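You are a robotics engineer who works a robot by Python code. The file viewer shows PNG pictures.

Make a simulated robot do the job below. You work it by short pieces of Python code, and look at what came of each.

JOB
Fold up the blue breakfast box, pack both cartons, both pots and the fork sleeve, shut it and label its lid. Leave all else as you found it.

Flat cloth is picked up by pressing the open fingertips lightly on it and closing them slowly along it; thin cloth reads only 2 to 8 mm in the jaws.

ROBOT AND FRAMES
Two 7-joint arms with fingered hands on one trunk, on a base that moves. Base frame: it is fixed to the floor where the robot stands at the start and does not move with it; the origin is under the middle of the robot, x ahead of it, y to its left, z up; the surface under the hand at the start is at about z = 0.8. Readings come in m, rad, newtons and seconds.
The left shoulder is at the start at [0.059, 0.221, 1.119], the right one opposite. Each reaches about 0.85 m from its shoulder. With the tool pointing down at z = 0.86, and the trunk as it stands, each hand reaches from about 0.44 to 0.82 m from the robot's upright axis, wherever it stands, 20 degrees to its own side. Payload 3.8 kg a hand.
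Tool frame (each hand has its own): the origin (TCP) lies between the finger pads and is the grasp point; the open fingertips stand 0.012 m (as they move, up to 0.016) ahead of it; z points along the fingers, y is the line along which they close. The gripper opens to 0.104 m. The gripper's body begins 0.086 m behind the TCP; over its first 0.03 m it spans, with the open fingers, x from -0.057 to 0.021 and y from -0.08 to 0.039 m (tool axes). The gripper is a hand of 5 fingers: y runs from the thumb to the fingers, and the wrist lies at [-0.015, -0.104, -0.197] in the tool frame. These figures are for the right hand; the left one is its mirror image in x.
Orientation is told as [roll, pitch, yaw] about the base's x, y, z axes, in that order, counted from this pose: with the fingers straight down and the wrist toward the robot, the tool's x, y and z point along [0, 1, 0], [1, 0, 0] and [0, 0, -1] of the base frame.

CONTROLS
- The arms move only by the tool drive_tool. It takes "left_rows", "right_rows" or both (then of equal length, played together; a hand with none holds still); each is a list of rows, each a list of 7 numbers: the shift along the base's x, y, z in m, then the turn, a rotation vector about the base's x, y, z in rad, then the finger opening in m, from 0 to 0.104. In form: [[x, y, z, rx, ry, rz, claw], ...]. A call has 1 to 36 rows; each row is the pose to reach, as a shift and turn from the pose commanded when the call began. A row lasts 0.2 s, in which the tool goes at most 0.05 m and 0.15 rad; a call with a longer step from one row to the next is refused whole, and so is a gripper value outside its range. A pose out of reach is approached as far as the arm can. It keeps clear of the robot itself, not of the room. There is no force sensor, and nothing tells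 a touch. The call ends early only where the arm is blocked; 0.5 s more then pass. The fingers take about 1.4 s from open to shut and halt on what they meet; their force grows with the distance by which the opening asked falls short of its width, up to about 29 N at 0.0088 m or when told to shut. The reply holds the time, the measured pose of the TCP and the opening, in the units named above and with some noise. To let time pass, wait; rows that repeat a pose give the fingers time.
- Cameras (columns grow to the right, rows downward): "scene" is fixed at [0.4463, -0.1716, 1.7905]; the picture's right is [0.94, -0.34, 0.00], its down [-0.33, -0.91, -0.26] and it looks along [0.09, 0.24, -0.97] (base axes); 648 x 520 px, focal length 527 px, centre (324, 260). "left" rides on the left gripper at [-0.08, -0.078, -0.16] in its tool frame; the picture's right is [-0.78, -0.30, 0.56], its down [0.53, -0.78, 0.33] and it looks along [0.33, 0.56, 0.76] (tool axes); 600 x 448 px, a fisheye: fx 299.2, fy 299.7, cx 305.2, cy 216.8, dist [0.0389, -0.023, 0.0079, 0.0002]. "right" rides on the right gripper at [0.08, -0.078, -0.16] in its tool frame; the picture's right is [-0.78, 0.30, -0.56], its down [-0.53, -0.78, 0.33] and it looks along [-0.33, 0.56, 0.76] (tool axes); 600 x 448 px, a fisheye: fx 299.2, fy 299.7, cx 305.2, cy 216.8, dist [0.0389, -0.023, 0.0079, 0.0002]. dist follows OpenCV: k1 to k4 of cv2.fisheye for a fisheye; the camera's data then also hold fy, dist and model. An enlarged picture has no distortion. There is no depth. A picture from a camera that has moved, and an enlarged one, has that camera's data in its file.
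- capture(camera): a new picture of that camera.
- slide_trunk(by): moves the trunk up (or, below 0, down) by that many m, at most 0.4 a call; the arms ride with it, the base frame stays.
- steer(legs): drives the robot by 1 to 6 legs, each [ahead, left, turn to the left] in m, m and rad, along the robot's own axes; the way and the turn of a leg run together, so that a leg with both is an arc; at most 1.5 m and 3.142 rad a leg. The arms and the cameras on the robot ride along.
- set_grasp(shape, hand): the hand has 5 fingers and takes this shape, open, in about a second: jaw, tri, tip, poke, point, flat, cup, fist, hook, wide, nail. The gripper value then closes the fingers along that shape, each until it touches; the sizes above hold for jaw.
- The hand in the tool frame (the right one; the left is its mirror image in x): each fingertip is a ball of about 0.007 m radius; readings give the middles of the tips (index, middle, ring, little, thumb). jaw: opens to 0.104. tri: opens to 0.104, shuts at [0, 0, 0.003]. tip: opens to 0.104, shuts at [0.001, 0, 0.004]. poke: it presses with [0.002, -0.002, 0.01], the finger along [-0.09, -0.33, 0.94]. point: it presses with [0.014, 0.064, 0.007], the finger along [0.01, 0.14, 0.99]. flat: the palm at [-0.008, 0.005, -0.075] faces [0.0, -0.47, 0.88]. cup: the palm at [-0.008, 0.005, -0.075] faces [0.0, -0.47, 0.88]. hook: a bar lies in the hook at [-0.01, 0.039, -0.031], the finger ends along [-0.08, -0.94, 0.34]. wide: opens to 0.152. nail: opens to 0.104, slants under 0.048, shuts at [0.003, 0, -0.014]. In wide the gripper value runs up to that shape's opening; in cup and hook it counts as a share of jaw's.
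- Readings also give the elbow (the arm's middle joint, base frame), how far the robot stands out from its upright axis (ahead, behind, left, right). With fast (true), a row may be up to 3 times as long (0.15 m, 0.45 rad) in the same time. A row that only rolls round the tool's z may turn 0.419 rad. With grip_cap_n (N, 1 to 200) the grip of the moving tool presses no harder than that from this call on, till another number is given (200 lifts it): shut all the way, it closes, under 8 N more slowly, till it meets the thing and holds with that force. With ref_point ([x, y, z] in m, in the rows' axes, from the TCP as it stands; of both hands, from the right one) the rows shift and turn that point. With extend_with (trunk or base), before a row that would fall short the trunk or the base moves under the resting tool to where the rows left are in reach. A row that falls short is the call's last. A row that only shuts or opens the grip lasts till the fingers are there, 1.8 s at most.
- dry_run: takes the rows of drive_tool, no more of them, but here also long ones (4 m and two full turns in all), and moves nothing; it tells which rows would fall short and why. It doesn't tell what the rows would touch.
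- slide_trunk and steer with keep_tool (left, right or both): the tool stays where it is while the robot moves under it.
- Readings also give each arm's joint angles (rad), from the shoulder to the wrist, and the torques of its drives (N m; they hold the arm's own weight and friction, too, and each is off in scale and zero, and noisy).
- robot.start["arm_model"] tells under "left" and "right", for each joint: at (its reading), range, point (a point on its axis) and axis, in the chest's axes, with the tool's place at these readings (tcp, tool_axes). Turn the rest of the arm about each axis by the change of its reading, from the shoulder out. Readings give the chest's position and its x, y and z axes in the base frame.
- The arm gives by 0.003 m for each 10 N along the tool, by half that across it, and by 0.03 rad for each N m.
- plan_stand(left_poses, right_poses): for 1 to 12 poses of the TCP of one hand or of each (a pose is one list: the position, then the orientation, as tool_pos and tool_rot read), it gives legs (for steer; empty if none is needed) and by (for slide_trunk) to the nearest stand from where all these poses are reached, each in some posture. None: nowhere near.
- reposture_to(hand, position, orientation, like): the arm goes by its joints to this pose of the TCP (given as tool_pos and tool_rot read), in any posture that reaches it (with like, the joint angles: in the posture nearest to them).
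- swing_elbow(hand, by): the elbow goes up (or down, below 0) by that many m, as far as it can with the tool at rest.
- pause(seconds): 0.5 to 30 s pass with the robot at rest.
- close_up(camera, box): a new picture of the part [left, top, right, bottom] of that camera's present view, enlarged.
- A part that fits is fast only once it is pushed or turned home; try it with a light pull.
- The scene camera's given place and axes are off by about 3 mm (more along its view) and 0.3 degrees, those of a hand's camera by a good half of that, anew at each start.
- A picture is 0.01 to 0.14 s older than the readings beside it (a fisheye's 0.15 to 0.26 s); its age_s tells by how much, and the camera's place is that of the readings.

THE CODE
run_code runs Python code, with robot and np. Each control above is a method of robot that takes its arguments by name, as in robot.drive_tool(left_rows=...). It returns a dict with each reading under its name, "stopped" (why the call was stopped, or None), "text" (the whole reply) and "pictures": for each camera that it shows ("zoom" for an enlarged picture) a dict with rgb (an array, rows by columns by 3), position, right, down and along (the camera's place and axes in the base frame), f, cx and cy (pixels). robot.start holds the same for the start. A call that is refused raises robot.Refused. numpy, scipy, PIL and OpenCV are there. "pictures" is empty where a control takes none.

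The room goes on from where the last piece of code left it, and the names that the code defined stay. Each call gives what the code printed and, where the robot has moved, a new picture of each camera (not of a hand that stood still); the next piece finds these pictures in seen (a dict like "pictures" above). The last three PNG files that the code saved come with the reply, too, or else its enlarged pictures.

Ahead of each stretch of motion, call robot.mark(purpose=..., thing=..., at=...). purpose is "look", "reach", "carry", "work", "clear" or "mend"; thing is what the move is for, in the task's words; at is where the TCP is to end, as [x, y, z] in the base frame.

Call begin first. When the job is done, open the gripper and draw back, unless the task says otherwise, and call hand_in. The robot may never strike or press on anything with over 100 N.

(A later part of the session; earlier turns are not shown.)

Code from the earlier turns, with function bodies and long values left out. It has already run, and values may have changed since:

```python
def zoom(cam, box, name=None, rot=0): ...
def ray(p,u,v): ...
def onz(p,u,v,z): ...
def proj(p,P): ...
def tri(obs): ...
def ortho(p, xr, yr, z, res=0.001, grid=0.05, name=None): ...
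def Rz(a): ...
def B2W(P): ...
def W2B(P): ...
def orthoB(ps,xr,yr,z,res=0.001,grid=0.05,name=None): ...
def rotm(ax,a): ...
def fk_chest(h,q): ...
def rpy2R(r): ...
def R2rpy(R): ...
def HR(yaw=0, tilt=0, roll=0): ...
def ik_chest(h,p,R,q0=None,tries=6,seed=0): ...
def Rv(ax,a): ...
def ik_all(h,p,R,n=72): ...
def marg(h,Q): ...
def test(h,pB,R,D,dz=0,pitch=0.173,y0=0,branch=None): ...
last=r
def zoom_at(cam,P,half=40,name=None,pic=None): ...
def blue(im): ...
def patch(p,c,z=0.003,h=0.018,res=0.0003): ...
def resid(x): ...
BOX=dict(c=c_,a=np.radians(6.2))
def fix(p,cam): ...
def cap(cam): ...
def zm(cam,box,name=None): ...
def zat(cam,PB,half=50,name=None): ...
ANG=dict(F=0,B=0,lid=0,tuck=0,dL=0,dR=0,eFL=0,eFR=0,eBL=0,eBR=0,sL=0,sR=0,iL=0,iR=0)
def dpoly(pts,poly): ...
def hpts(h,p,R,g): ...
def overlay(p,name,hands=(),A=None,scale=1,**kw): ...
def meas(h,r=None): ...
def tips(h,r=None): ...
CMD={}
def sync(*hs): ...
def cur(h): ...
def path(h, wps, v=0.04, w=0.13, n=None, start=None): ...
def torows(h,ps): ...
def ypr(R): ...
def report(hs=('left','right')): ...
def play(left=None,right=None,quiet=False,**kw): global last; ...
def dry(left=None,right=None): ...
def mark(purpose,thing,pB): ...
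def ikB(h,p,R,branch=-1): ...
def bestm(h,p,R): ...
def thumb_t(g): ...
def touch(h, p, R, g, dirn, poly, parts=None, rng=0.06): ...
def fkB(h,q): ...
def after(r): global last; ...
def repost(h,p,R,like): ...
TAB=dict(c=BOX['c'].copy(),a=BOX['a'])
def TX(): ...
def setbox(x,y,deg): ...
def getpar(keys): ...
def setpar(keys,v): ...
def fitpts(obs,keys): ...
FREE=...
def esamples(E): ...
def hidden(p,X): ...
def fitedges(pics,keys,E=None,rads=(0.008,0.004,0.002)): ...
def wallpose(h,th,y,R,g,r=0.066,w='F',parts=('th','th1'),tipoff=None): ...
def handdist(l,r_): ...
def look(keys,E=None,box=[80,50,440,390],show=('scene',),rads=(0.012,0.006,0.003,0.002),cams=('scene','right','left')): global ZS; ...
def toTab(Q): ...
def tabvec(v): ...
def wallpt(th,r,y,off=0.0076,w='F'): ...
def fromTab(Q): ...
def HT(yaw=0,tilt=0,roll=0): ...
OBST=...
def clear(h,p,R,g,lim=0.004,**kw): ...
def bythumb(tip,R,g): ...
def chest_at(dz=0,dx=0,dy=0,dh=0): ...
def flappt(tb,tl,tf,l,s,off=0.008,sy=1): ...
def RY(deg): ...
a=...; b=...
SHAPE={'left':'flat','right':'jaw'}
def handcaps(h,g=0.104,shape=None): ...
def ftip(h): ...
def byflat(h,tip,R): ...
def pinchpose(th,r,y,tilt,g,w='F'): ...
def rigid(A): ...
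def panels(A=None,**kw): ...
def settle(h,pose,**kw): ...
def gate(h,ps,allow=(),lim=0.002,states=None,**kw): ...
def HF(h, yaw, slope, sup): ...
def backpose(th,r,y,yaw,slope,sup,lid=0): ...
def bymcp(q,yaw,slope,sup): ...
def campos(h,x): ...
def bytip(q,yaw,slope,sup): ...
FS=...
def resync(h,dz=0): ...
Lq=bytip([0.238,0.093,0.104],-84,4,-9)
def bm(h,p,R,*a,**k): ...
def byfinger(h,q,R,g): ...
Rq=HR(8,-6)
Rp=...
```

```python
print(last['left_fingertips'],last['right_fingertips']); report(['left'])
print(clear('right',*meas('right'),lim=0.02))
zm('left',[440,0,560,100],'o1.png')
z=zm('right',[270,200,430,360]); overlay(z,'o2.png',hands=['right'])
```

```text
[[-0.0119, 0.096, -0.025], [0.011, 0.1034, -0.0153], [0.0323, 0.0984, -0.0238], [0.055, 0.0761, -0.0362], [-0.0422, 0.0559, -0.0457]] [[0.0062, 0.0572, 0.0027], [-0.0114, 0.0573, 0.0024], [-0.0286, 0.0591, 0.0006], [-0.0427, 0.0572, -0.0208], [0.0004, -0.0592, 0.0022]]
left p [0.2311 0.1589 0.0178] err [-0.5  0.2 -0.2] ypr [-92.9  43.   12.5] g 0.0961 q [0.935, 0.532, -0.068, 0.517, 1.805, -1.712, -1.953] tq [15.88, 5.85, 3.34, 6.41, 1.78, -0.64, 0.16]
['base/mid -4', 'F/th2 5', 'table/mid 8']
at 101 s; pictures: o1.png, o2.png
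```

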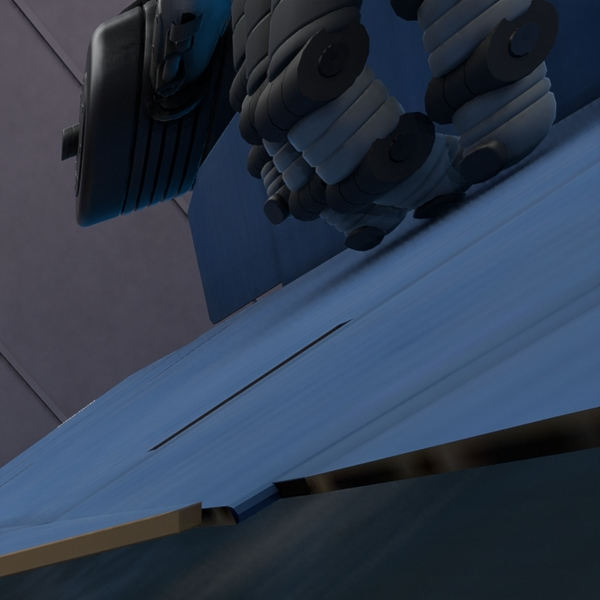

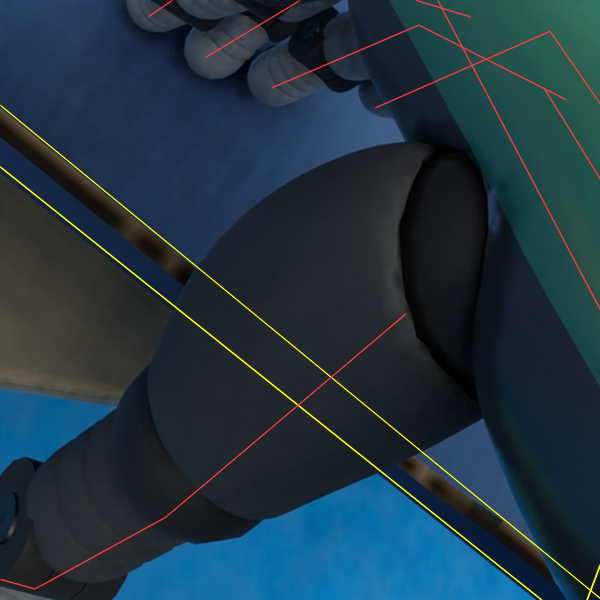

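```python
_hc=handcaps
def handcaps(h,g=0.104,shape=None):
    C=_hc(h,g,shape); shape=shape or SHAPE[h]; s=np.array([-1,1,1]) if h=='left' else np.ones(3)
    if shape!='flat':
        C=[c for c in C if c[0]!='th2']; m=np.array([.002,-.027-g*.2,-.049])
        C+=[('th2',m*s,(m*0.5+np.array([.004,-.02,-.075])*0.5)*s,.015),('th2',(m*0.3+np.array([.004,-.02,-.075])*0.7)*s,np.array([.004,-.02,-.076])*s,.019)]
    return C
print(clear('right',*meas('right'),lim=0.02))
Llow=bytip([0.242,0.088,0.016],-82,26,0)
Lp=path('left',[bytip([0.238,0.091,0.06],-83,14,-5),Llow],v=0.018,w=0.08)
pr=cur('right'); m=meas('right')[0]
hover=(np.array([-0.028,0.05,0.125]),HR(12,2),0.02)
Rp=[(pr[0]+[0,0,0.006],pr[1],0.104)]*(len(Lp)-1)+path('right',[(m+[-0.002,0,0.05],HR(9,-5),0.104),(np.array([-0.095,0.046,0.135]),HR(10,-4),0.085),(np.array([-0.05,0.05,0.14]),HR(12,0),0.045),hover],v=0.03,start=(pr[0]+[0,0,0.006],pr[1],0.104))
st_=dict(pitch=-4,dz=13,B=20,F=82)
ok=gate('left',Lp[-1:],allow=('lid','dL','eBL','B/'),**st_)&gate('right',Rp[len(Lp)+1:],lim=0.005,**st_)
print([round(x[2],3) for x in Rp])
if ok:
    mark('mend','blue breakfast box: set the blank down and bring the right hand inside',hover[0])
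    play(left=Lp,right=Rp); ANG.update(st_)
    look(['x','y','a','roll','pitch','dz','F','B','lid','dL'],show=('scene',),box=[90,100,480,480],rads=(0.02,0.012,0.006,0.003,0.002))
    print(tips('left').round(3),tips('right').round(3))
```

```text
['base/mid -4', 'F/th2 -4', 'table/mid 8']
[0.104, 0.104, 0.104, 0.104, 0.104, 0.104, 0.104, 0.104, 0.1, 0.091, 0.082, 0.068, 0.054, 0.041, 0.027, 0.02]
t 104.6 rows 16
left p [ 0.2195  0.1756 -0.0379] err [ 0.3 -0.1  1.9] ypr [-82.1  22.1   0.1] g 0.0 q [0.822, 0.59, -0.187, 0.778, 1.609, -1.546, -1.665] tq [14.39, 6.28, 4.38, 5.14, 1.27, -0.08, -0.04]
right p [-0.028   0.0511  0.1311] err [-0.   1.1  6.1] ypr [12.   1.9 -0.2] g 0.0223 q [1.58, 0.019, -1.52, 2.025, 0.778, -1.71, 1.571] tq [11.13, -0.67, 8.04, 0.97, -0.89, -0.02, 0.2]
{'x': 330.0, 'y': 86.6, 'a': -18.5, 'roll': 1.6, 'pitch': -4.0, 'dz': 14.2, 'F': 81.5, 'B': 12.3, 'lid': 4.4, 'dL': -10.2} n 494 med mm 0.75
[[0.214 0.102 0.021]
 [0.238 0.096 0.015]
 [0.258 0.107 0.021]
 [0.277 0.135 0.024]
 [0.18  0.143 0.027]] [[-0.017  0.064  0.127]
 [-0.011  0.047  0.128]
 [-0.008  0.032  0.131]
 [-0.004  0.017  0.144]
 [-0.049  0.051  0.127]]
at 105 s; pictures: scene, right, left, o0.png
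```

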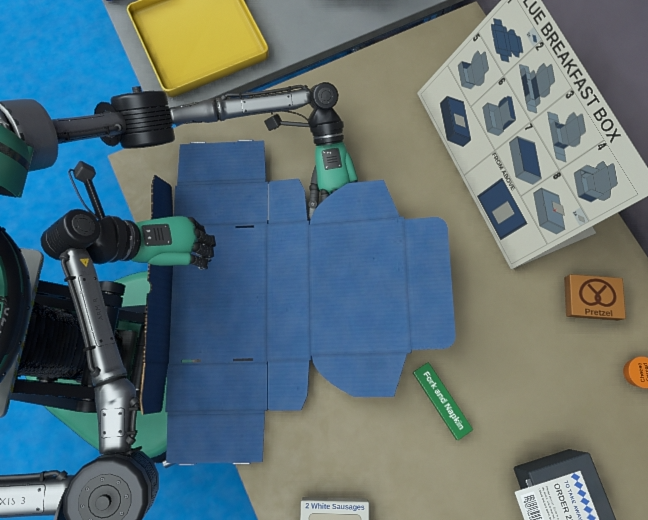

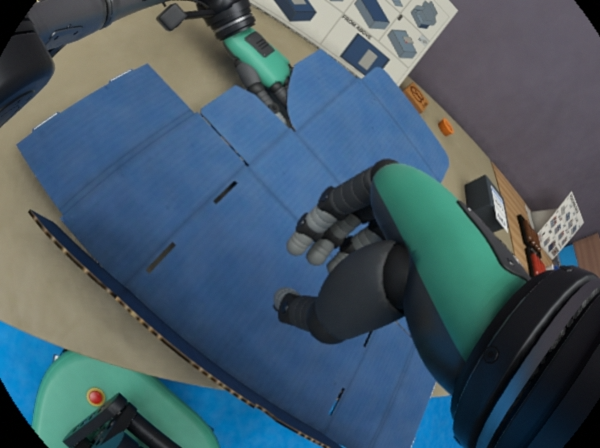

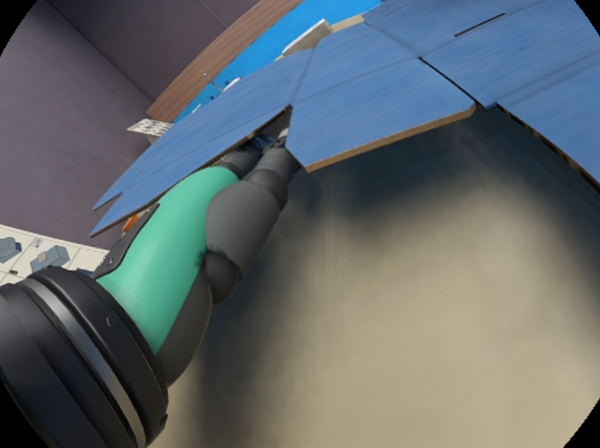

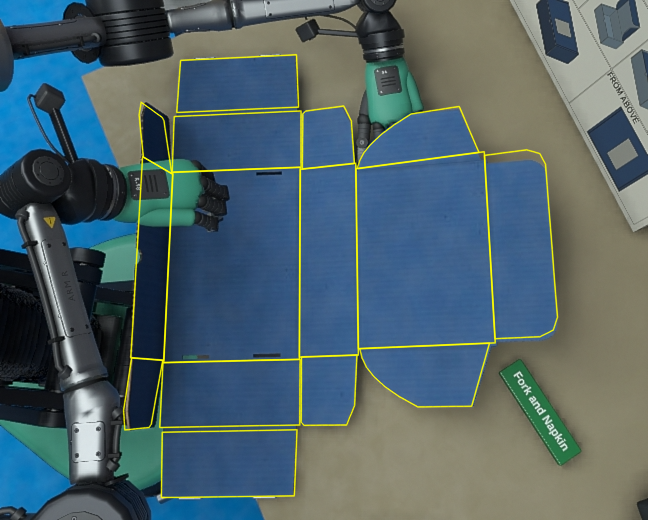

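```python
pinR=HR(12,4); pinP=np.array([-0.032,0.05,0.0055]); gp_=0.02
Rp=path('right',[(pinP+[0.002,0,0.05],HR(12,3),gp_),(pinP+[0,0,0.018],pinR,gp_,0.02),(pinP,pinR,gp_,0.007)],v=0.035)
if gate('right',Rp,allow=('base','table'),lim=0.005):
    mark('work','blue breakfast box: pin the base',pinP)
    play(right=Rp); ANG.update(pitch=0,dz=0,roll=0,B=21,lid=2,dL=3)
    look(['x','y','a','pitch','dz','F','B','lid'],show=(),box=[90,100,480,480])
    print(tips('left').round(3),tips('right').round(3))
```

```text
t 106.8 rows 8
right p [-0.0339  0.0498  0.0146] err [-1.9 -0.2  9.1] ypr [12.1  4.   0.3] g 0.0207 q [1.431, 0.037, -1.796, 1.963, 0.499, -1.546, 1.702] tq [9.44, -0.26, 5.11, 0.34, -0.48, -0.08, 0.04]
{'x': 329.2, 'y': 86.3, 'a': -19.2, 'pitch': -4.5, 'dz': 10.7, 'F': 82.4, 'B': 14.4, 'lid': -1.5} n 555 med mm 0.53
[[0.214 0.105 0.02 ]
 [0.238 0.099 0.015]
 [0.257 0.11  0.021]
 [0.276 0.138 0.024]
 [0.179 0.145 0.026]] [[-0.018  0.059  0.011]
 [-0.014  0.043  0.012]
 [-0.01   0.027  0.015]
 [-0.006  0.012  0.028]
 [-0.049  0.046  0.01 ]]
at 107 s; pictures: scene, right, left, 330_zoom.png
```

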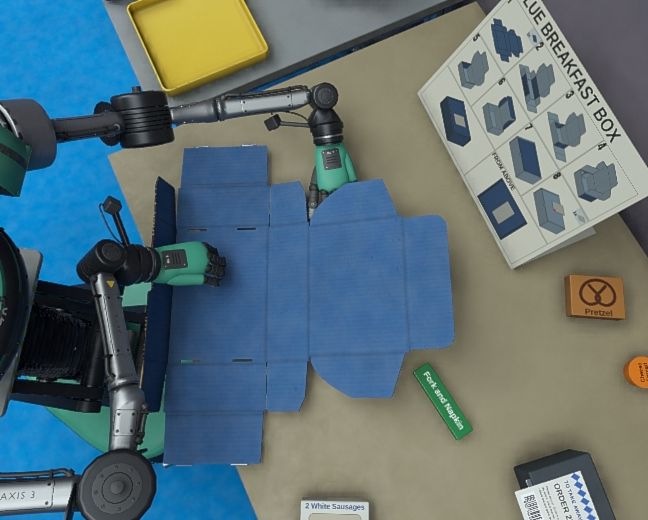

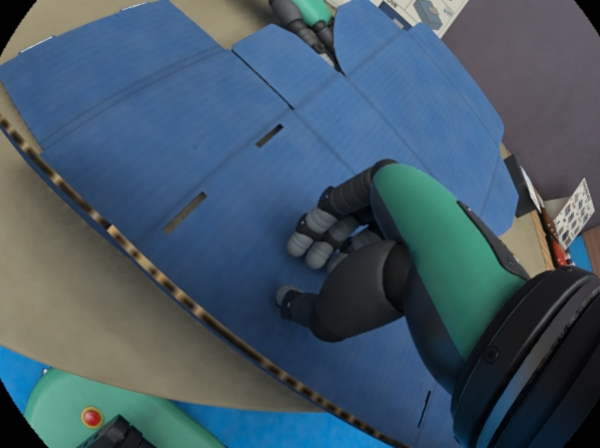

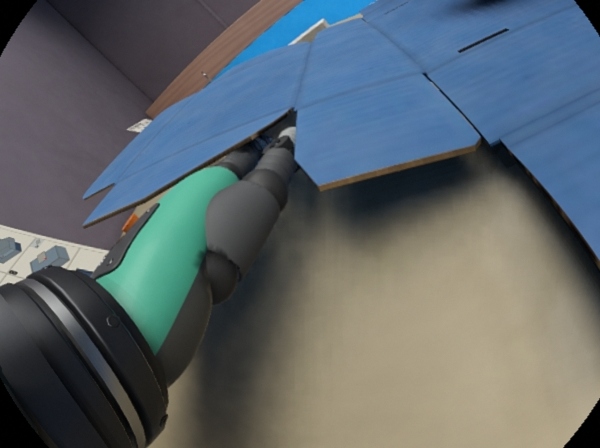

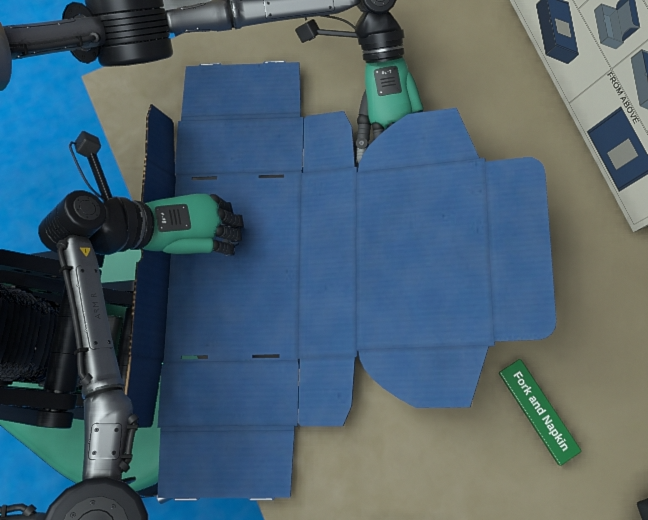

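```python
CMD['right'][0]=CMD['right'][0]+[0,0,0.006]
pr=cur('right'); print(pr[0])
play(right=[(pr[0]-[0,0,0.003],pr[1],gp_),(pr[0]-[0,0,0.006],pr[1],gp_)])
ANG.update(pitch=0,dz=0,B=21)
look(['x','y','a','pitch','dz','F','B','lid','dL'],show=('left',),box=[90,100,480,480])
print(tips('right').round(3))
```

```text
[-0.03188923  0.0502382   0.0115    ]
t 107.7 rows 2
right p [-0.031   0.0514  0.0124] err [0.9 1.2 6.9] ypr [12.6  4.   0.5] g 0.0211 q [1.426, 0.037, -1.798, 1.953, 0.492, -1.536, 1.698] tq [7.14, -1.26, 2.0, 0.65, 1.03, -0.05, -0.07]
{'x': 329.7, 'y': 85.8, 'a': -19.3, 'pitch': -0.9, 'dz': -0.0, 'F': 82.3, 'B': 20.1, 'lid': 0.3, 'dL': 9.8} n 550 med mm 0.54
[[-0.016  0.061  0.009]
 [-0.012  0.045  0.01 ]
 [-0.008  0.029  0.013]
 [-0.004  0.013  0.025]
 [-0.047  0.048  0.009]]
at 108 s; pictures: scene, right, left, o0.png
```

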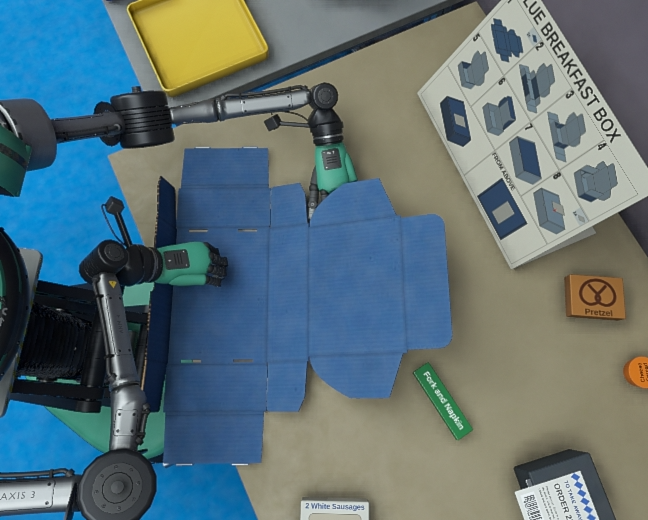

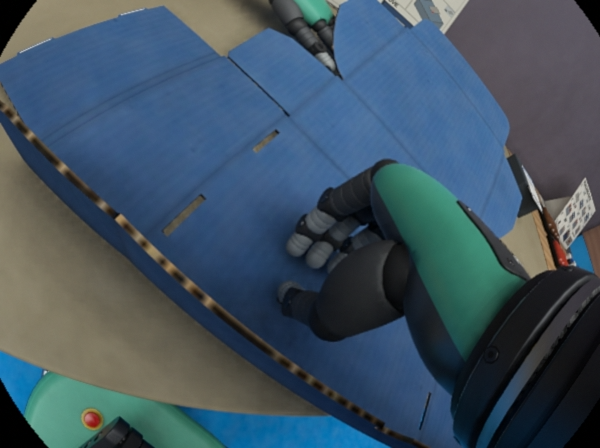

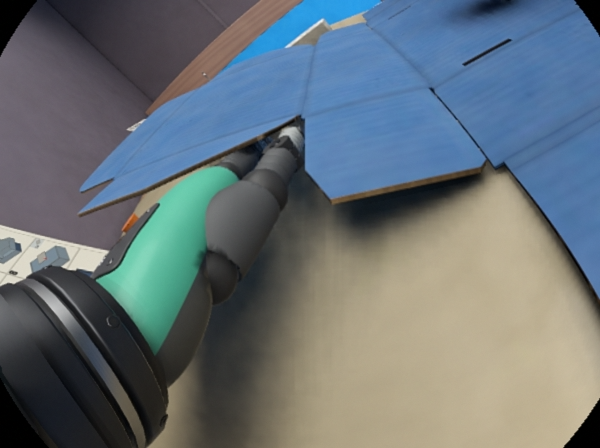

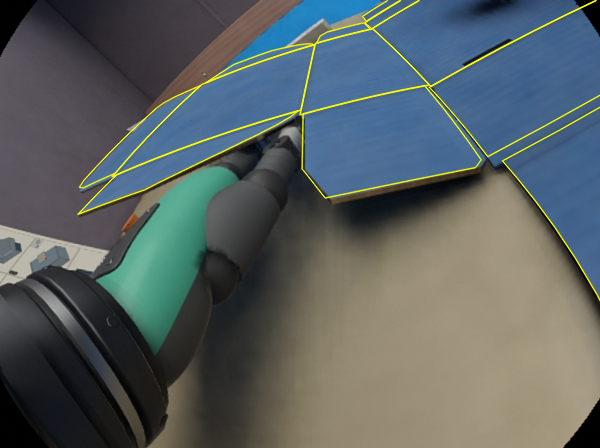

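```python
import inspect
print(OBST)
look(None,show=('scene','left','right'),box=[90,100,480,480])
```

```text
{'table': ([-0.128, -1.2, -0.035], [0.76, 0.266, -0.001]), 'grey': ([-0.003, 0.298, -0.035], [0.76, 1.2, 0.0]), 'tray': ([0.03, 0.328, 0], [0.283, 0.6, 0.033]), 'card': ([0.495, -0.3, 0], [0.7, 0.15, 0.3])}
at 108 s; pictures: o0.png, o1.png, o2.png
```

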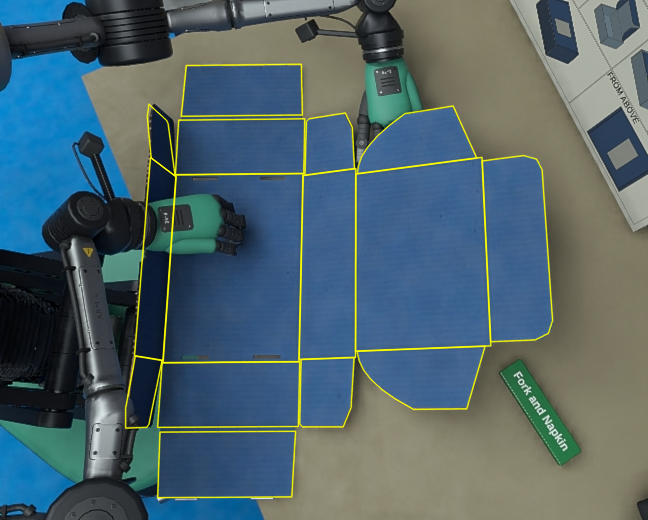

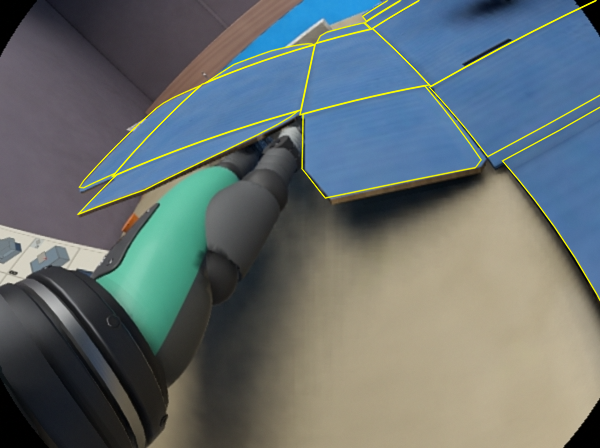

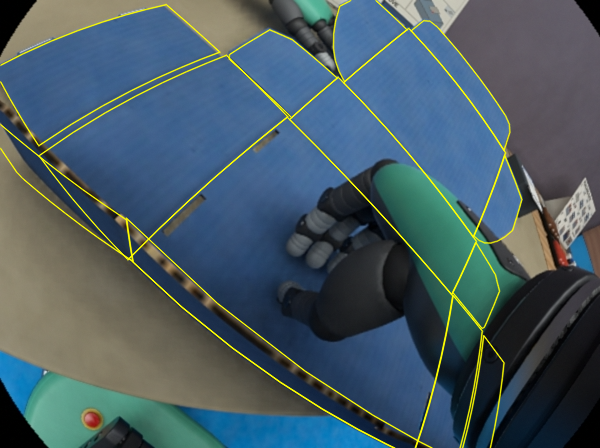

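```python
ANG.update(pitch=0,dz=0,roll=0)
FP=[backpose(*s) for s in FS]
c=cur('left'); print(c[0].round(3),ypr(c[1]))
for s,x in zip(FS,FP):
    print(s,x[0].round(3),'tip',(x[0]+x[1]@ftip('left')).round(3),'bm',bm('left',*x[:2]),clear('left',*x,lim=0.004,B=s[0],dL=0),'| R',clear('right',*meas('right'),B=s[0],dL=0))
ps=path('left',FP,v=0.022,w=0.1)
print(len(ps))
def contactB(x,lo=15,hi=150):
    for th in np.arange(lo,hi,1.):
        N,Q,rr=hpts('left',*x); P=panels(B=th,dL=0)
        t=np.radians(th); n=np.array([np.sin(t),0,-np.cos(t)])
        ok=True
        for k in('B','lid','dL','eBL'):
            d=dpoly(Q,P[k])-rr
            if d.min()<0: ok=False
        side=((Q-[.0915,0,0])@n)
        inside=(np.abs(Q[:,1])<0.125)
        if ok and (side[inside]>0).all(): return th
for i,x in enumerate(ps[::2]):
    th=contactB(x); print(i*2,th,clear('left',*x,lim=0.003,B=th or 20,dL=0))
```

```text
[ 0.211  0.187 -0.04 ] [-80.4  22.    0. ]
(45, 0.16, 0.14, -80, 4, 0) [0.228 0.11  0.011] tip [0.249 0.05  0.097] bm 0.65 ['lid/th 0'] | R ['base/th -1', 'table/th 1']
(55, 0.145, 0.11, -86, 4, 0) [0.207 0.08  0.016] tip [0.222 0.019 0.102] bm 0.68 ['lid/th -0'] | R ['base/th -1', 'table/th 1']
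(68, 0.125, 0.095, -92, 6, 18) [0.166 0.07  0.023] tip [0.199 0.003 0.099] bm 0.58 ['lid/th 0'] | R ['base/th -1', 'table/th 1']
(84, 0.1, 0.09, -97, 10, 45) [0.101 0.074 0.046] tip [ 0.158 -0.002  0.092] bm 0.56 ['lid/th -0'] | R ['base/th -1', 'table/th 1']
(100, 0.085, 0.09, -98, 14, 60) [0.046 0.078 0.059] tip [ 0.113 -0.002  0.083] bm 0.65 ['lid/th1 0', 'dL/th2 4'] | R ['base/th -1', 'table/th 1']
(120, 0.078, 0.09, -98, 20, 54) [0.012 0.083 0.043] tip [ 0.075 -0.     0.067] bm 0.78 ['lid/th1 -0', 'dL/th2 3'] | R ['base/th -1', 'table/th 1']
(138, 0.075, 0.09, -98, 24, 40) [0.003 0.089 0.02 ] tip [0.052 0.001 0.054] bm 0.86 ['B/ring -0'] | R ['base/th -1', 'B/lit1 0', 'lid/flange -25', 'tuck/wrist -55', 'table/th 1']
23
0 28.0 ['dL/idx1 -0']
2 38.0 ['lid/th -1', 'dL/th -0']
4 45.0 ['lid/th -0']
6 57.0 ['lid/th 1']
8 64.0 ['lid/th 0']
10 71.0 ['lid/th 1']
12 77.0 ['lid/th 1']
14 83.0 ['lid/th -0']
16 94.0 ['lid/th 1']
18 112.0 ['lid/th1 1']
20 128.0 ['B/ring 2', 'lid/th1 1']
22 138.0 ['B/ring -0']
at 108 s; pictures: none, as the robot has not moved
```

```python
def supportB(x,parts,lo=15,hi=150,dL=6):
    N,Q,rr=hpts('left',*x); m=np.array([not n.startswith('th') for n in N]) if parts=='fing' else np.array([n.startswith('th') for n in N])
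    for th in np.arange(hi,lo,-1.):
        P=panels(B=th,dL=dL)
        if min((dpoly(Q[m],P[k])-rr[m]).min() for k in('B','lid','dL','eBL'))<0: return th
W0=[bytip([0.243,0.078,0.042],-81,16,-8),backpose(45,0.16,0.135,-80,5,-8),backpose(56,0.145,0.11,-86,4,0)]
ps=path('left',W0+FP[2:],v=0.022,w=0.1)
tt=np.array([-.0474,.0517,-.0445])
for i,x in enumerate(ps):
    print(i,supportB(x,'fing',dL=8),supportB(x,'th',dL=8),(x[0]+x[1]@tt).round(3),[c for c in clear('left',*x,lim=0.004,B=170) if c[:2] in('ta','gr','tr','ca','sL','iL')])
```

```text
0 21.0 18.0 [0.173 0.144 0.021] []
1 24.0 19.0 [0.179 0.136 0.025] []
2 28.0 23.0 [0.179 0.127 0.03 ] []
3 34.0 32.0 [0.179 0.115 0.046] []
4 40.0 40.0 [0.179 0.102 0.066] []
5 43.0 44.0 [0.179 0.09  0.076] []
6 46.0 50.0 [0.17  0.077 0.082] []
7 49.0 56.0 [0.158 0.07  0.087] []
8 51.0 60.0 [0.152 0.066 0.092] []
9 52.0 63.0 [0.148 0.063 0.097] []
10 54.0 66.0 [0.143 0.062 0.101] []
11 55.0 69.0 [0.138 0.061 0.105] []
12 57.0 72.0 [0.134 0.06  0.11 ] []
13 59.0 75.0 [0.129 0.06  0.116] []
14 63.0 79.0 [0.123 0.059 0.121] []
15 67.0 82.0 [0.115 0.059 0.125] []
16 72.0 87.0 [0.105 0.057 0.129] []
17 80.0 92.0 [0.092 0.055 0.133] []
18 91.0 99.0 [0.079 0.054 0.133] []
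19 106.0 110.0 [0.053 0.053 0.126] []
20 116.0 120.0 [0.033 0.052 0.116] []
21 124.0 126.0 [0.02  0.053 0.108] []
22 133.0 132.0 [0.01  0.054 0.1  ] []
23 137.0 135.0 [0.005 0.054 0.096] []
at 108 s; pictures: none, as the robot has not moved
```

```python
ps=path('left',W0+FP[2:4],v=0.02,w=0.1)
mark('work','back wall of the box',FP[-1][0])
play(left=ps)
ANG.update(B=80,dL=0,lid=3)
look(None,show=('scene','left','right'),box=[90,100,480,480])
print(tips('left').round(3))
```

```text
t 111.8 rows 17
left p [0.1004 0.0742 0.0474] err [-0.2 -0.2  1.8] ypr [-65.6  24.5 -51.2] g 0.0959 q [0.693, 0.499, -0.19, 1.051, 1.883, -1.822, -0.813] tq [13.34, 4.37, 4.01, 5.65, 1.25, -0.36, -0.27]
[[ 0.144  0.009  0.111]
 [ 0.156 -0.003  0.091]
 [ 0.174  0.005  0.079]
 [ 0.19   0.029  0.061]
 [ 0.12   0.055  0.127]]
at 112 s; pictures: scene, right, left, o0.png, o1.png, o2.png
```

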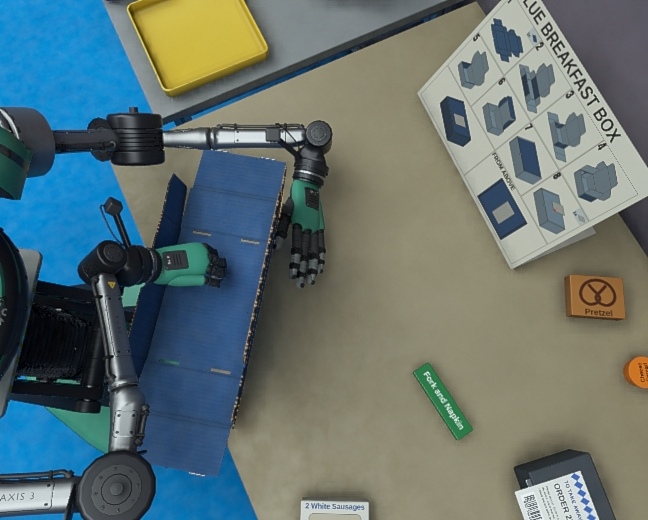

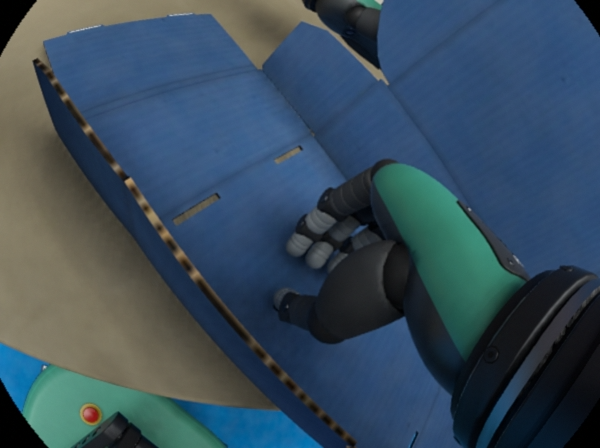

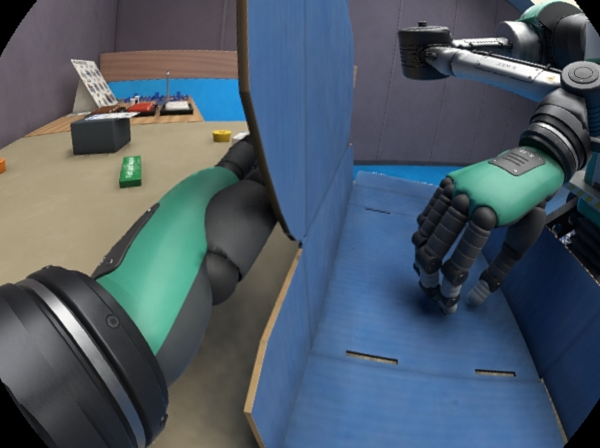

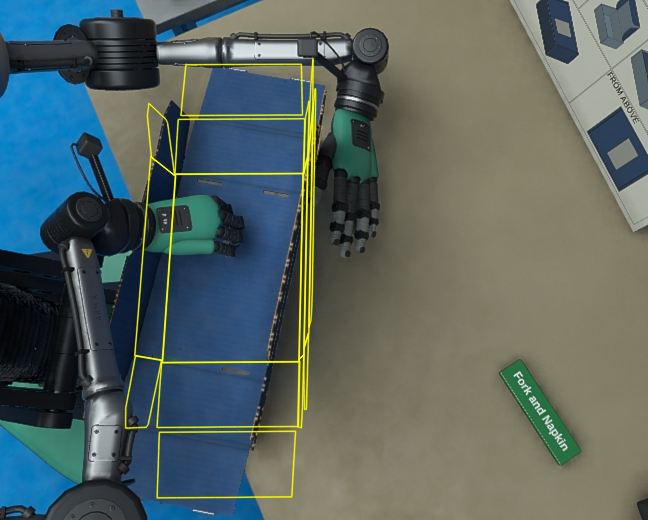

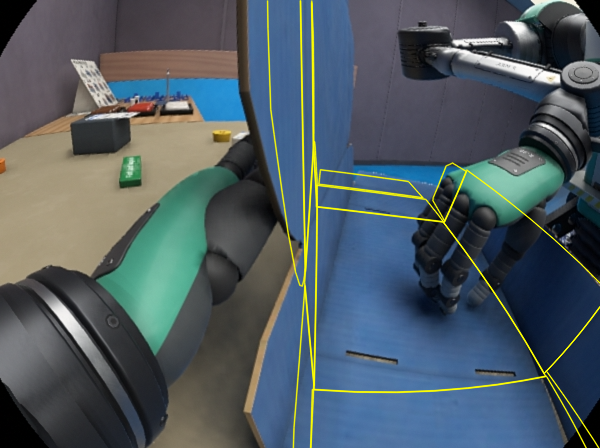

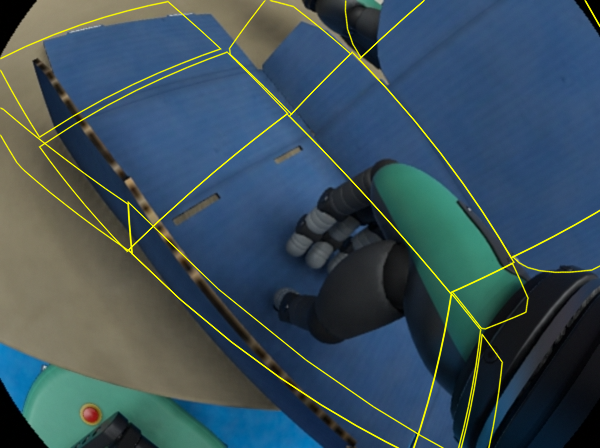

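```python
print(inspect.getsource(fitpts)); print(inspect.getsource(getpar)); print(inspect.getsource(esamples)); print(FREE)
a=onz(ZS,(210,182),0.8046) if True else None
b=onz(ZS,(276,193),0.8046); c=onz(ZS,(235,371),0.8046)
print(a,b,c)
ang=np.degrees(np.arctan2(*(b-c)[1::-1]))-90; ctr=(a+c)/2; print(ang,ctr)
setbox(ctr[0],ctr[1],ang)
ANG.update(B=80,lid=3,dL=-3)
look(['x','y','a','F','B','lid','dL','eBL','tuck'],show=('scene','left','right'),box=[90,100,480,480])
print(BOX,toTab(np.zeros(3)),np.degrees(BOX['a']-TAB['a']))
```

```text
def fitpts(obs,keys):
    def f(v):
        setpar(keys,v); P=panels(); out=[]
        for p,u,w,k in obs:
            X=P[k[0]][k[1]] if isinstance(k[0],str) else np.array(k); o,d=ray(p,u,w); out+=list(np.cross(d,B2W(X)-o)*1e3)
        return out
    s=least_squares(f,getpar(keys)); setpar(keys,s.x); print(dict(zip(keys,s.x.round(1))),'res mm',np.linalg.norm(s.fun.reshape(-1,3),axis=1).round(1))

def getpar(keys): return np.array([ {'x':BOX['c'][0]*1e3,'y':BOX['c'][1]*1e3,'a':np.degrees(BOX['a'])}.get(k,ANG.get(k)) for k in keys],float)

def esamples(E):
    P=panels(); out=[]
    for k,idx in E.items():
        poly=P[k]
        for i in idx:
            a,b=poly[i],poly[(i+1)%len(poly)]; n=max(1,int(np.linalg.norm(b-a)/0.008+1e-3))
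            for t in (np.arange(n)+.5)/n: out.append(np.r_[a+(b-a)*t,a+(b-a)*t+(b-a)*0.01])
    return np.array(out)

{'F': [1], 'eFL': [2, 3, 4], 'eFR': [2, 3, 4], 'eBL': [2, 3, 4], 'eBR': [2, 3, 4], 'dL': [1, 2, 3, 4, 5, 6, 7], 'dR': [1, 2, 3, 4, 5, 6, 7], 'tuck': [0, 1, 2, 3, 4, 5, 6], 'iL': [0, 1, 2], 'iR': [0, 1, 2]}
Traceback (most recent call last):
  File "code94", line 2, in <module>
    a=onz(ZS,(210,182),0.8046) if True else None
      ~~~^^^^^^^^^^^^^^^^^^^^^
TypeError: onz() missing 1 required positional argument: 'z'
at 112 s; pictures: none, as the robot has not moved
```

```python
a=onz(ZS,210,182,0.8046); b=onz(ZS,276,193,0.8046); c=onz(ZS,235,371,0.8046)
print(a,b,c)
ang=np.degrees(np.arctan2(*(b-c)[1::-1]))-90; ctr=(a+c)/2; print(ang,ctr)
setbox(ctr[0],ctr[1],ang)
ANG.update(B=80,lid=3,dL=-3)
look(['x','y','a','F','B','lid','dL','eBL','tuck'],show=('scene','left','right'),box=[90,100,480,480])
print(BOX,toTab(np.zeros(3)),np.degrees(BOX['a']-TAB['a']))
```

```text
[0.33106472 0.21299165 0.8046    ] [0.41511828 0.16554099 0.8046    ] [ 0.28832449 -0.05350251  0.8046    ]
-30.064494330921548 [0.3096946  0.07974457 0.8046    ]
{'x': 309.2, 'y': 79.6, 'a': -29.9, 'F': 80.8, 'B': 82.3, 'lid': -0.7, 'dL': 1.8, 'eBL': -0.9, 'tuck': 0.3} n 387 med mm 0.84
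{'c': array([0.30923298, 0.07964588, 0.8038    ]), 'a': np.float64(-0.5226480082437249)} [-0.0482569 -0.1015476  0.       ] -36.145525043284096
at 112 s; pictures: o0.png, o1.png, o2.png
```

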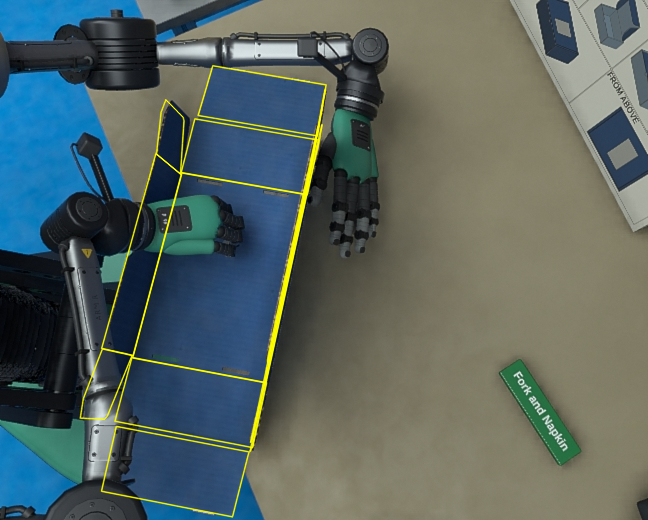

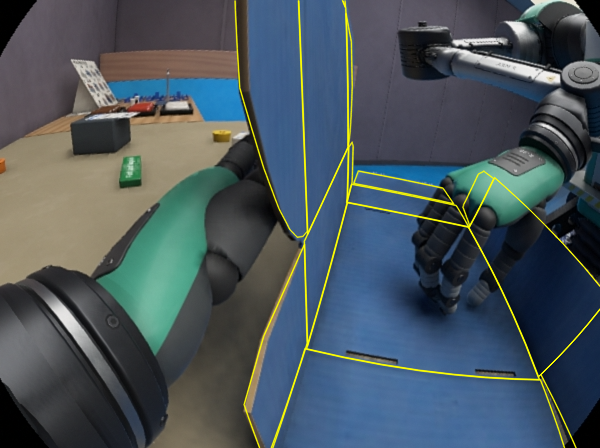

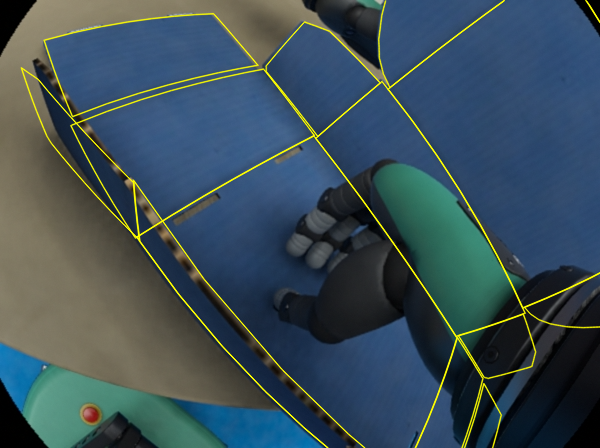

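```python
ANG.update(eFL=-4,eFR=-4,dL=0,eBL=0,lid=0,tuck=0)
pin=tips('right')[[0,1,2,4]].mean(0); print('pin',pin.round(3),tips('right').round(3))
def rotpose(x,deg,c):
    Q=Rz(np.radians(deg)); return (c+Q@(x[0]-c),Q@x[1])+tuple(x[2:])
print(ypr(cur('left')[1]),tips('left').round(3))
FS2=[(96,0.08,0.115,-92,14,45,1),(110,0.072,0.125,-95,18,45,3),(124,0.07,0.13,-96,22,42,5),(140,0.07,0.13,-96,25,36,6)]
FP2=[]
for s in FS2:
    x=backpose(*s[:6]); xr=rotpose(x,s[6],pin*[1,1,0]); FP2.append(xr)
    N,Q,rr=hpts('left',*x); P=panels(B=s[0]); d=np.min([dpoly(Q,P[k]) for k in('B','lid','eBL','dL')],0)-rr-.0008
    print(s,x[0].round(3),'bm',bm('left',*xr[:2]),[(N[i],int(d[i]*1e3),Q[i].round(3).tolist()) for i in np.argsort(d)[:6]],clear('left',*x,lim=0.006,B=s[0]))
```

```text
pin [-0.017  0.053  0.01 ] [[-0.014  0.069  0.009]
 [-0.007  0.054  0.01 ]
 [-0.     0.039  0.013]
 [ 0.007  0.025  0.026]
 [-0.045  0.049  0.009]]
[-54.9  24.8 -51. ] [[0.154 0.051 0.111]
 [0.169 0.041 0.091]
 [0.185 0.053 0.079]
 [0.195 0.079 0.061]
 [0.122 0.092 0.127]]
(96, 0.08, 0.115, -92, 14, 45, 1) [0.075 0.097 0.036] bm 0.6 [('th1', 0, [0.091, 0.102, 0.11]), ('th', 0, [0.089, 0.077, 0.116]), ('th', 0, [0.089, 0.082, 0.115]), ('th1', 1, [0.093, 0.109, 0.109]), ('th', 1, [0.09, 0.087, 0.113]), ('th', 1, [0.09, 0.092, 0.112])] ['lid/th1 -0', 'dL/th2 2']
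(110, 0.072, 0.125, -95, 18, 45, 3) [0.049 0.114 0.033] bm 0.64 [('th1', 0, [0.065, 0.113, 0.108]), ('th', 0, [0.061, 0.088, 0.111]), ('th', 0, [0.062, 0.093, 0.11]), ('th', 1, [0.062, 0.098, 0.11]), ('th1', 1, [0.066, 0.12, 0.106]), ('th', 1, [0.063, 0.103, 0.109])] ['lid/th1 -0', 'dL/th1 2']
(124, 0.07, 0.13, -96, 22, 42, 5) [0.026 0.124 0.026] bm 0.71 [('th', 0, [0.033, 0.093, 0.103]), ('th1', 0, [0.038, 0.118, 0.101]), ('th', 0, [0.034, 0.098, 0.102]), ('th', 1, [0.035, 0.103, 0.102]), ('th', 1, [0.036, 0.108, 0.102]), ('th1', 1, [0.04, 0.125, 0.1])] ['lid/th -0', 'dL/th1 1']
(140, 0.07, 0.13, -96, 25, 36, 6) [0.007 0.129 0.011] bm 0.78 [('ring', 0, [0.069, 0.054, 0.031]), ('th', 1, [0.005, 0.094, 0.087]), ('th', 1, [0.006, 0.099, 0.086]), ('th1', 2, [0.01, 0.119, 0.086]), ('idx', 2, [0.036, 0.048, 0.062]), ('th', 2, [0.007, 0.104, 0.086])] ['B/ring -0', 'lid/th 1', 'dL/th1 2']
at 112 s; pictures: none, as the robot has not moved
```

```python
for s in [(96,0.075,0.115,-94,14,65,1),(96,0.075,0.115,-94,14,80,1),(110,0.07,0.115,-96,14,65,3),(110,0.07,0.115,-96,14,78,3),(124,0.07,0.115,-97,18,55,5),(124,0.07,0.115,-97,18,65,5),(140,0.075,0.115,-97,22,40,6),(140,0.075,0.115,-97,22,48,6)]:
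    x=backpose(*s[:6]); xr=rotpose(x,s[6],pin*[1,1,0])
    N,Q,rr=hpts('left',*x); P=panels(B=s[0]); d=np.min([dpoly(Q,P[k]) for k in('B','lid','eBL','dL')],0)-rr-.0008
    best={}
    for i in np.argsort(d): best.setdefault(N[i],(int(d[i]*1e3),int(Q[i][1]*1e3),int(np.hypot(Q[i][0]-.0915,Q[i][2])*1e3)))
    print(s,x[0].round(3),'bm',bm('left',*xr[:2]),{k:v for k,v in best.items() if v[0]<12},[c for c in clear('left',*x,lim=0.01,B=s[0]) if c[0] not in 'Bl'])
```

```text
(96, 0.075, 0.115, -94, 14, 65, 1) [0.05  0.097 0.053] bm 0.53 {'th2': (-1, 134, 108), 'th1': (0, 101, 117), 'neck': (0, 210, 85), 'th': (2, 101, 117)} ['eBL/neck 0', 'dL/th2 -2']
(96, 0.075, 0.115, -94, 14, 80, 1) [0.038 0.095 0.072] bm 0.51 {'neck': (-8, 210, 85), 'th2': (-2, 132, 114), 'th1': (2, 132, 114), 'palm': (4, 193, 80), 'th': (5, 99, 123)} ['eBL/neck -9', 'dL/th2 -2']
(110, 0.07, 0.115, -96, 14, 65, 3) [0.021 0.1   0.051] bm 0.57 {'neck': (-6, 210, 78), 'th2': (-3, 135, 108), 'th1': (0, 102, 118), 'th': (2, 102, 118), 'palm': (7, 193, 73), 'ring': (9, 34, 44), 'lit': (11, 61, 29)} ['eBL/neck -7', 'dL/th2 -3']
(110, 0.07, 0.115, -96, 14, 78, 3) [0.016 0.098 0.067] bm 0.54 {'neck': (-9, 210, 81), 'lit': (0, 62, 25), 'palm': (1, 196, 54), 'ring': (2, 35, 42), 'th2': (3, 133, 113), 'th1': (7, 133, 113), 'th': (11, 100, 122)} ['eBL/neck -9', 'dL/th2 3']
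(124, 0.07, 0.115, -97, 18, 55, 5) [0.006 0.105 0.035] bm 0.67 {'neck': (-2, 210, 82), 'th2': (-1, 135, 110), 'th1': (0, 102, 119), 'ring': (0, 36, 40), 'th': (1, 76, 124), 'lit': (2, 63, 24), 'idx': (6, 31, 85), 'mid': (7, 24, 62), 'palm': (10, 194, 76)} ['eBL/neck -2', 'dL/th2 -1']
(124, 0.07, 0.115, -97, 18, 65, 5) [0.005 0.103 0.049] bm 0.64 {'lit': (0, 64, 24), 'ring': (1, 36, 41), 'neck': (2, 210, 86), 'th2': (9, 133, 114), 'palm': (11, 197, 59), 'mid': (11, 24, 62)} ['eBL/neck 2', 'dL/th2 10']
(140, 0.075, 0.115, -97, 22, 40, 6) [-0.001  0.111  0.018] bm 0.8 {'ring': (0, 37, 46), 'lit': (3, 64, 30), 'th1': (5, 104, 125), 'th': (5, 79, 130), 'idx': (5, 33, 92), 'mid': (5, 25, 68), 'th2': (6, 136, 116), 'neck': (10, 210, 91)} ['dL/th2 6']
(140, 0.075, 0.115, -97, 22, 48, 6) [-0.006  0.109  0.028] bm 0.77 {'ring': (0, 38, 47), 'lit': (0, 65, 30), 'mid': (8, 25, 68), 'idx': (11, 32, 92)} []
at 112 s; pictures: none, as the robot has not moved
```

```python
FS2=[(96,0.078,0.12,-94,13,52,1),(110,0.072,0.12,-97,15,58,3),(124,0.072,0.12,-98,18,55,5),(138,0.078,0.12,-98,22,44,6)]
FP2=[rotpose(backpose(*s[:6]),s[6],pin*[1,1,0]) for s in FS2]
ps=path('left',FP2,v=0.013,w=0.08)
print(len(ps),[bm('left',*x[:2]) for x in ps])
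mark('work','back wall of the box',FP2[-1][0])
play(left=ps)
ANG.update(B=130)
look(None,show=('scene','left','right'),box=[90,100,480,480])
print(tips('left').round(3))
```

```text
12 [0.56, 0.54, 0.53, 0.53, 0.54, 0.55, 0.58, 0.63, 0.65, 0.69, 0.73, 0.75]
t 114.8 rows 12
left p [-0.008   0.1187  0.0291] err [2.3 1.6 2.7] ypr [-63.   15.1 -44.5] g 0.0959 q [0.326, 0.766, -0.176, 1.574, 1.95, -1.721, -0.745] tq [5.41, 6.97, 3.32, 4.94, 0.73, -1.35, -0.5]
[[0.039 0.046 0.08 ]
 [0.053 0.039 0.059]
 [0.071 0.051 0.049]
 [0.084 0.08  0.037]
 [0.019 0.085 0.1  ]]
at 115 s; pictures: scene, left, o0.png, o1.png, o2.png
```

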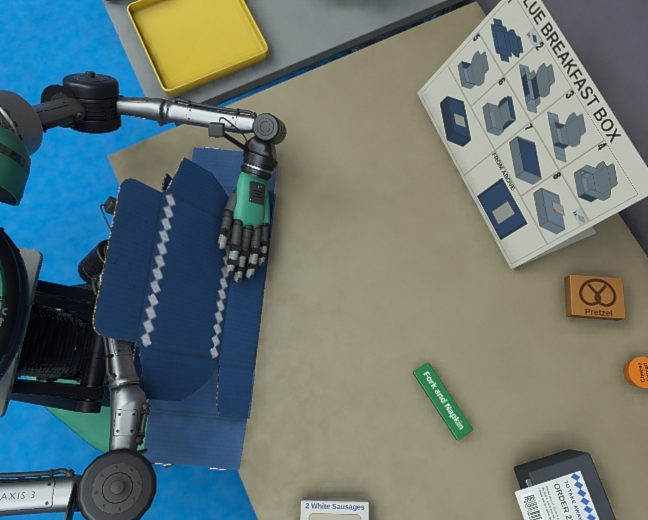

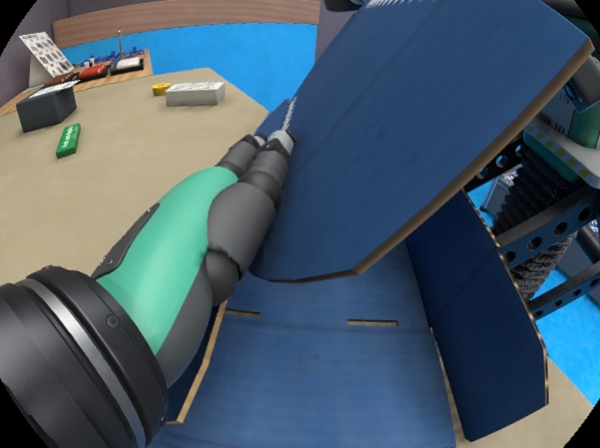

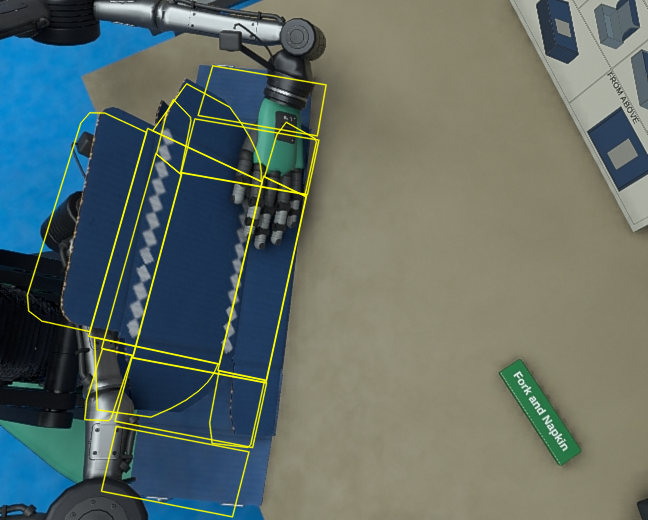

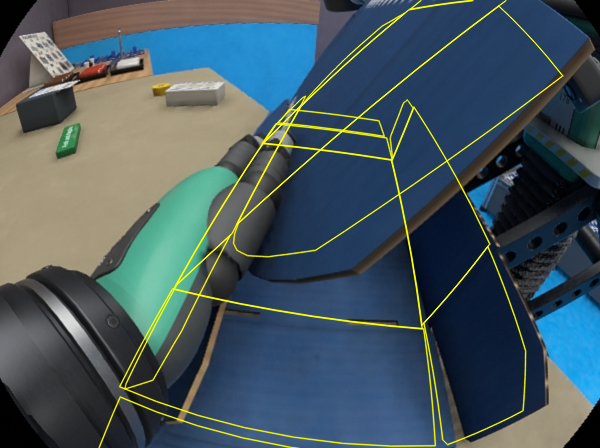

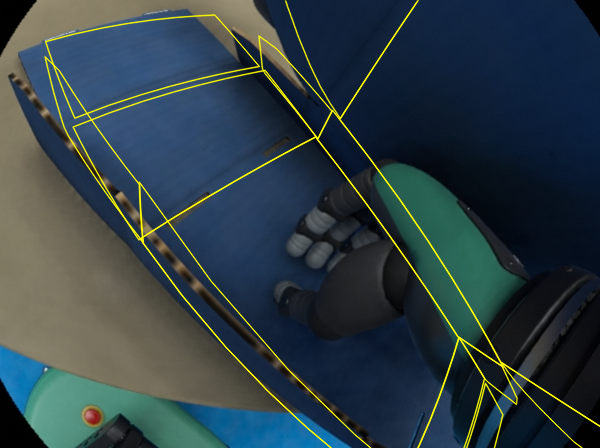

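```python
def turnbox(deg,cB):
    w=B2W(cB); a=BOX['a']+np.radians(deg); c=w-Rz(a)@cB; setbox(c[0],c[1],np.degrees(a))
turnbox(6.5,pin*[1,1,0]); ANG.update(B=126,lid=0,eBL=10)
look(['x','y','a','F','B','lid','dL','eBL','tuck','eFL'],show=('scene','left','right'),box=[60,100,450,480])
print(BOX,toTab(np.zeros(3)),np.degrees(BOX['a']-TAB['a'])); print(tips('left').round(3))
```

```text
{'x': 318.5, 'y': 85.1, 'a': -24.6, 'F': 80.8, 'B': 131.0, 'lid': -9.7, 'dL': 4.3, 'eBL': 2.1, 'tuck': 1.3, 'eFL': -6.5} n 356 med mm 0.59
{'c': array([0.31846205, 0.08511473, 0.8038    ]), 'a': np.float64(-0.4295090891020051)} [-0.03849118 -0.09710747  0.        ] -30.80905806805331
[[0.037 0.033 0.08 ]
 [0.051 0.025 0.059]
 [0.069 0.035 0.049]
 [0.085 0.063 0.037]
 [0.021 0.074 0.1  ]]
at 115 s; pictures: o0.png, o1.png, o2.png
```

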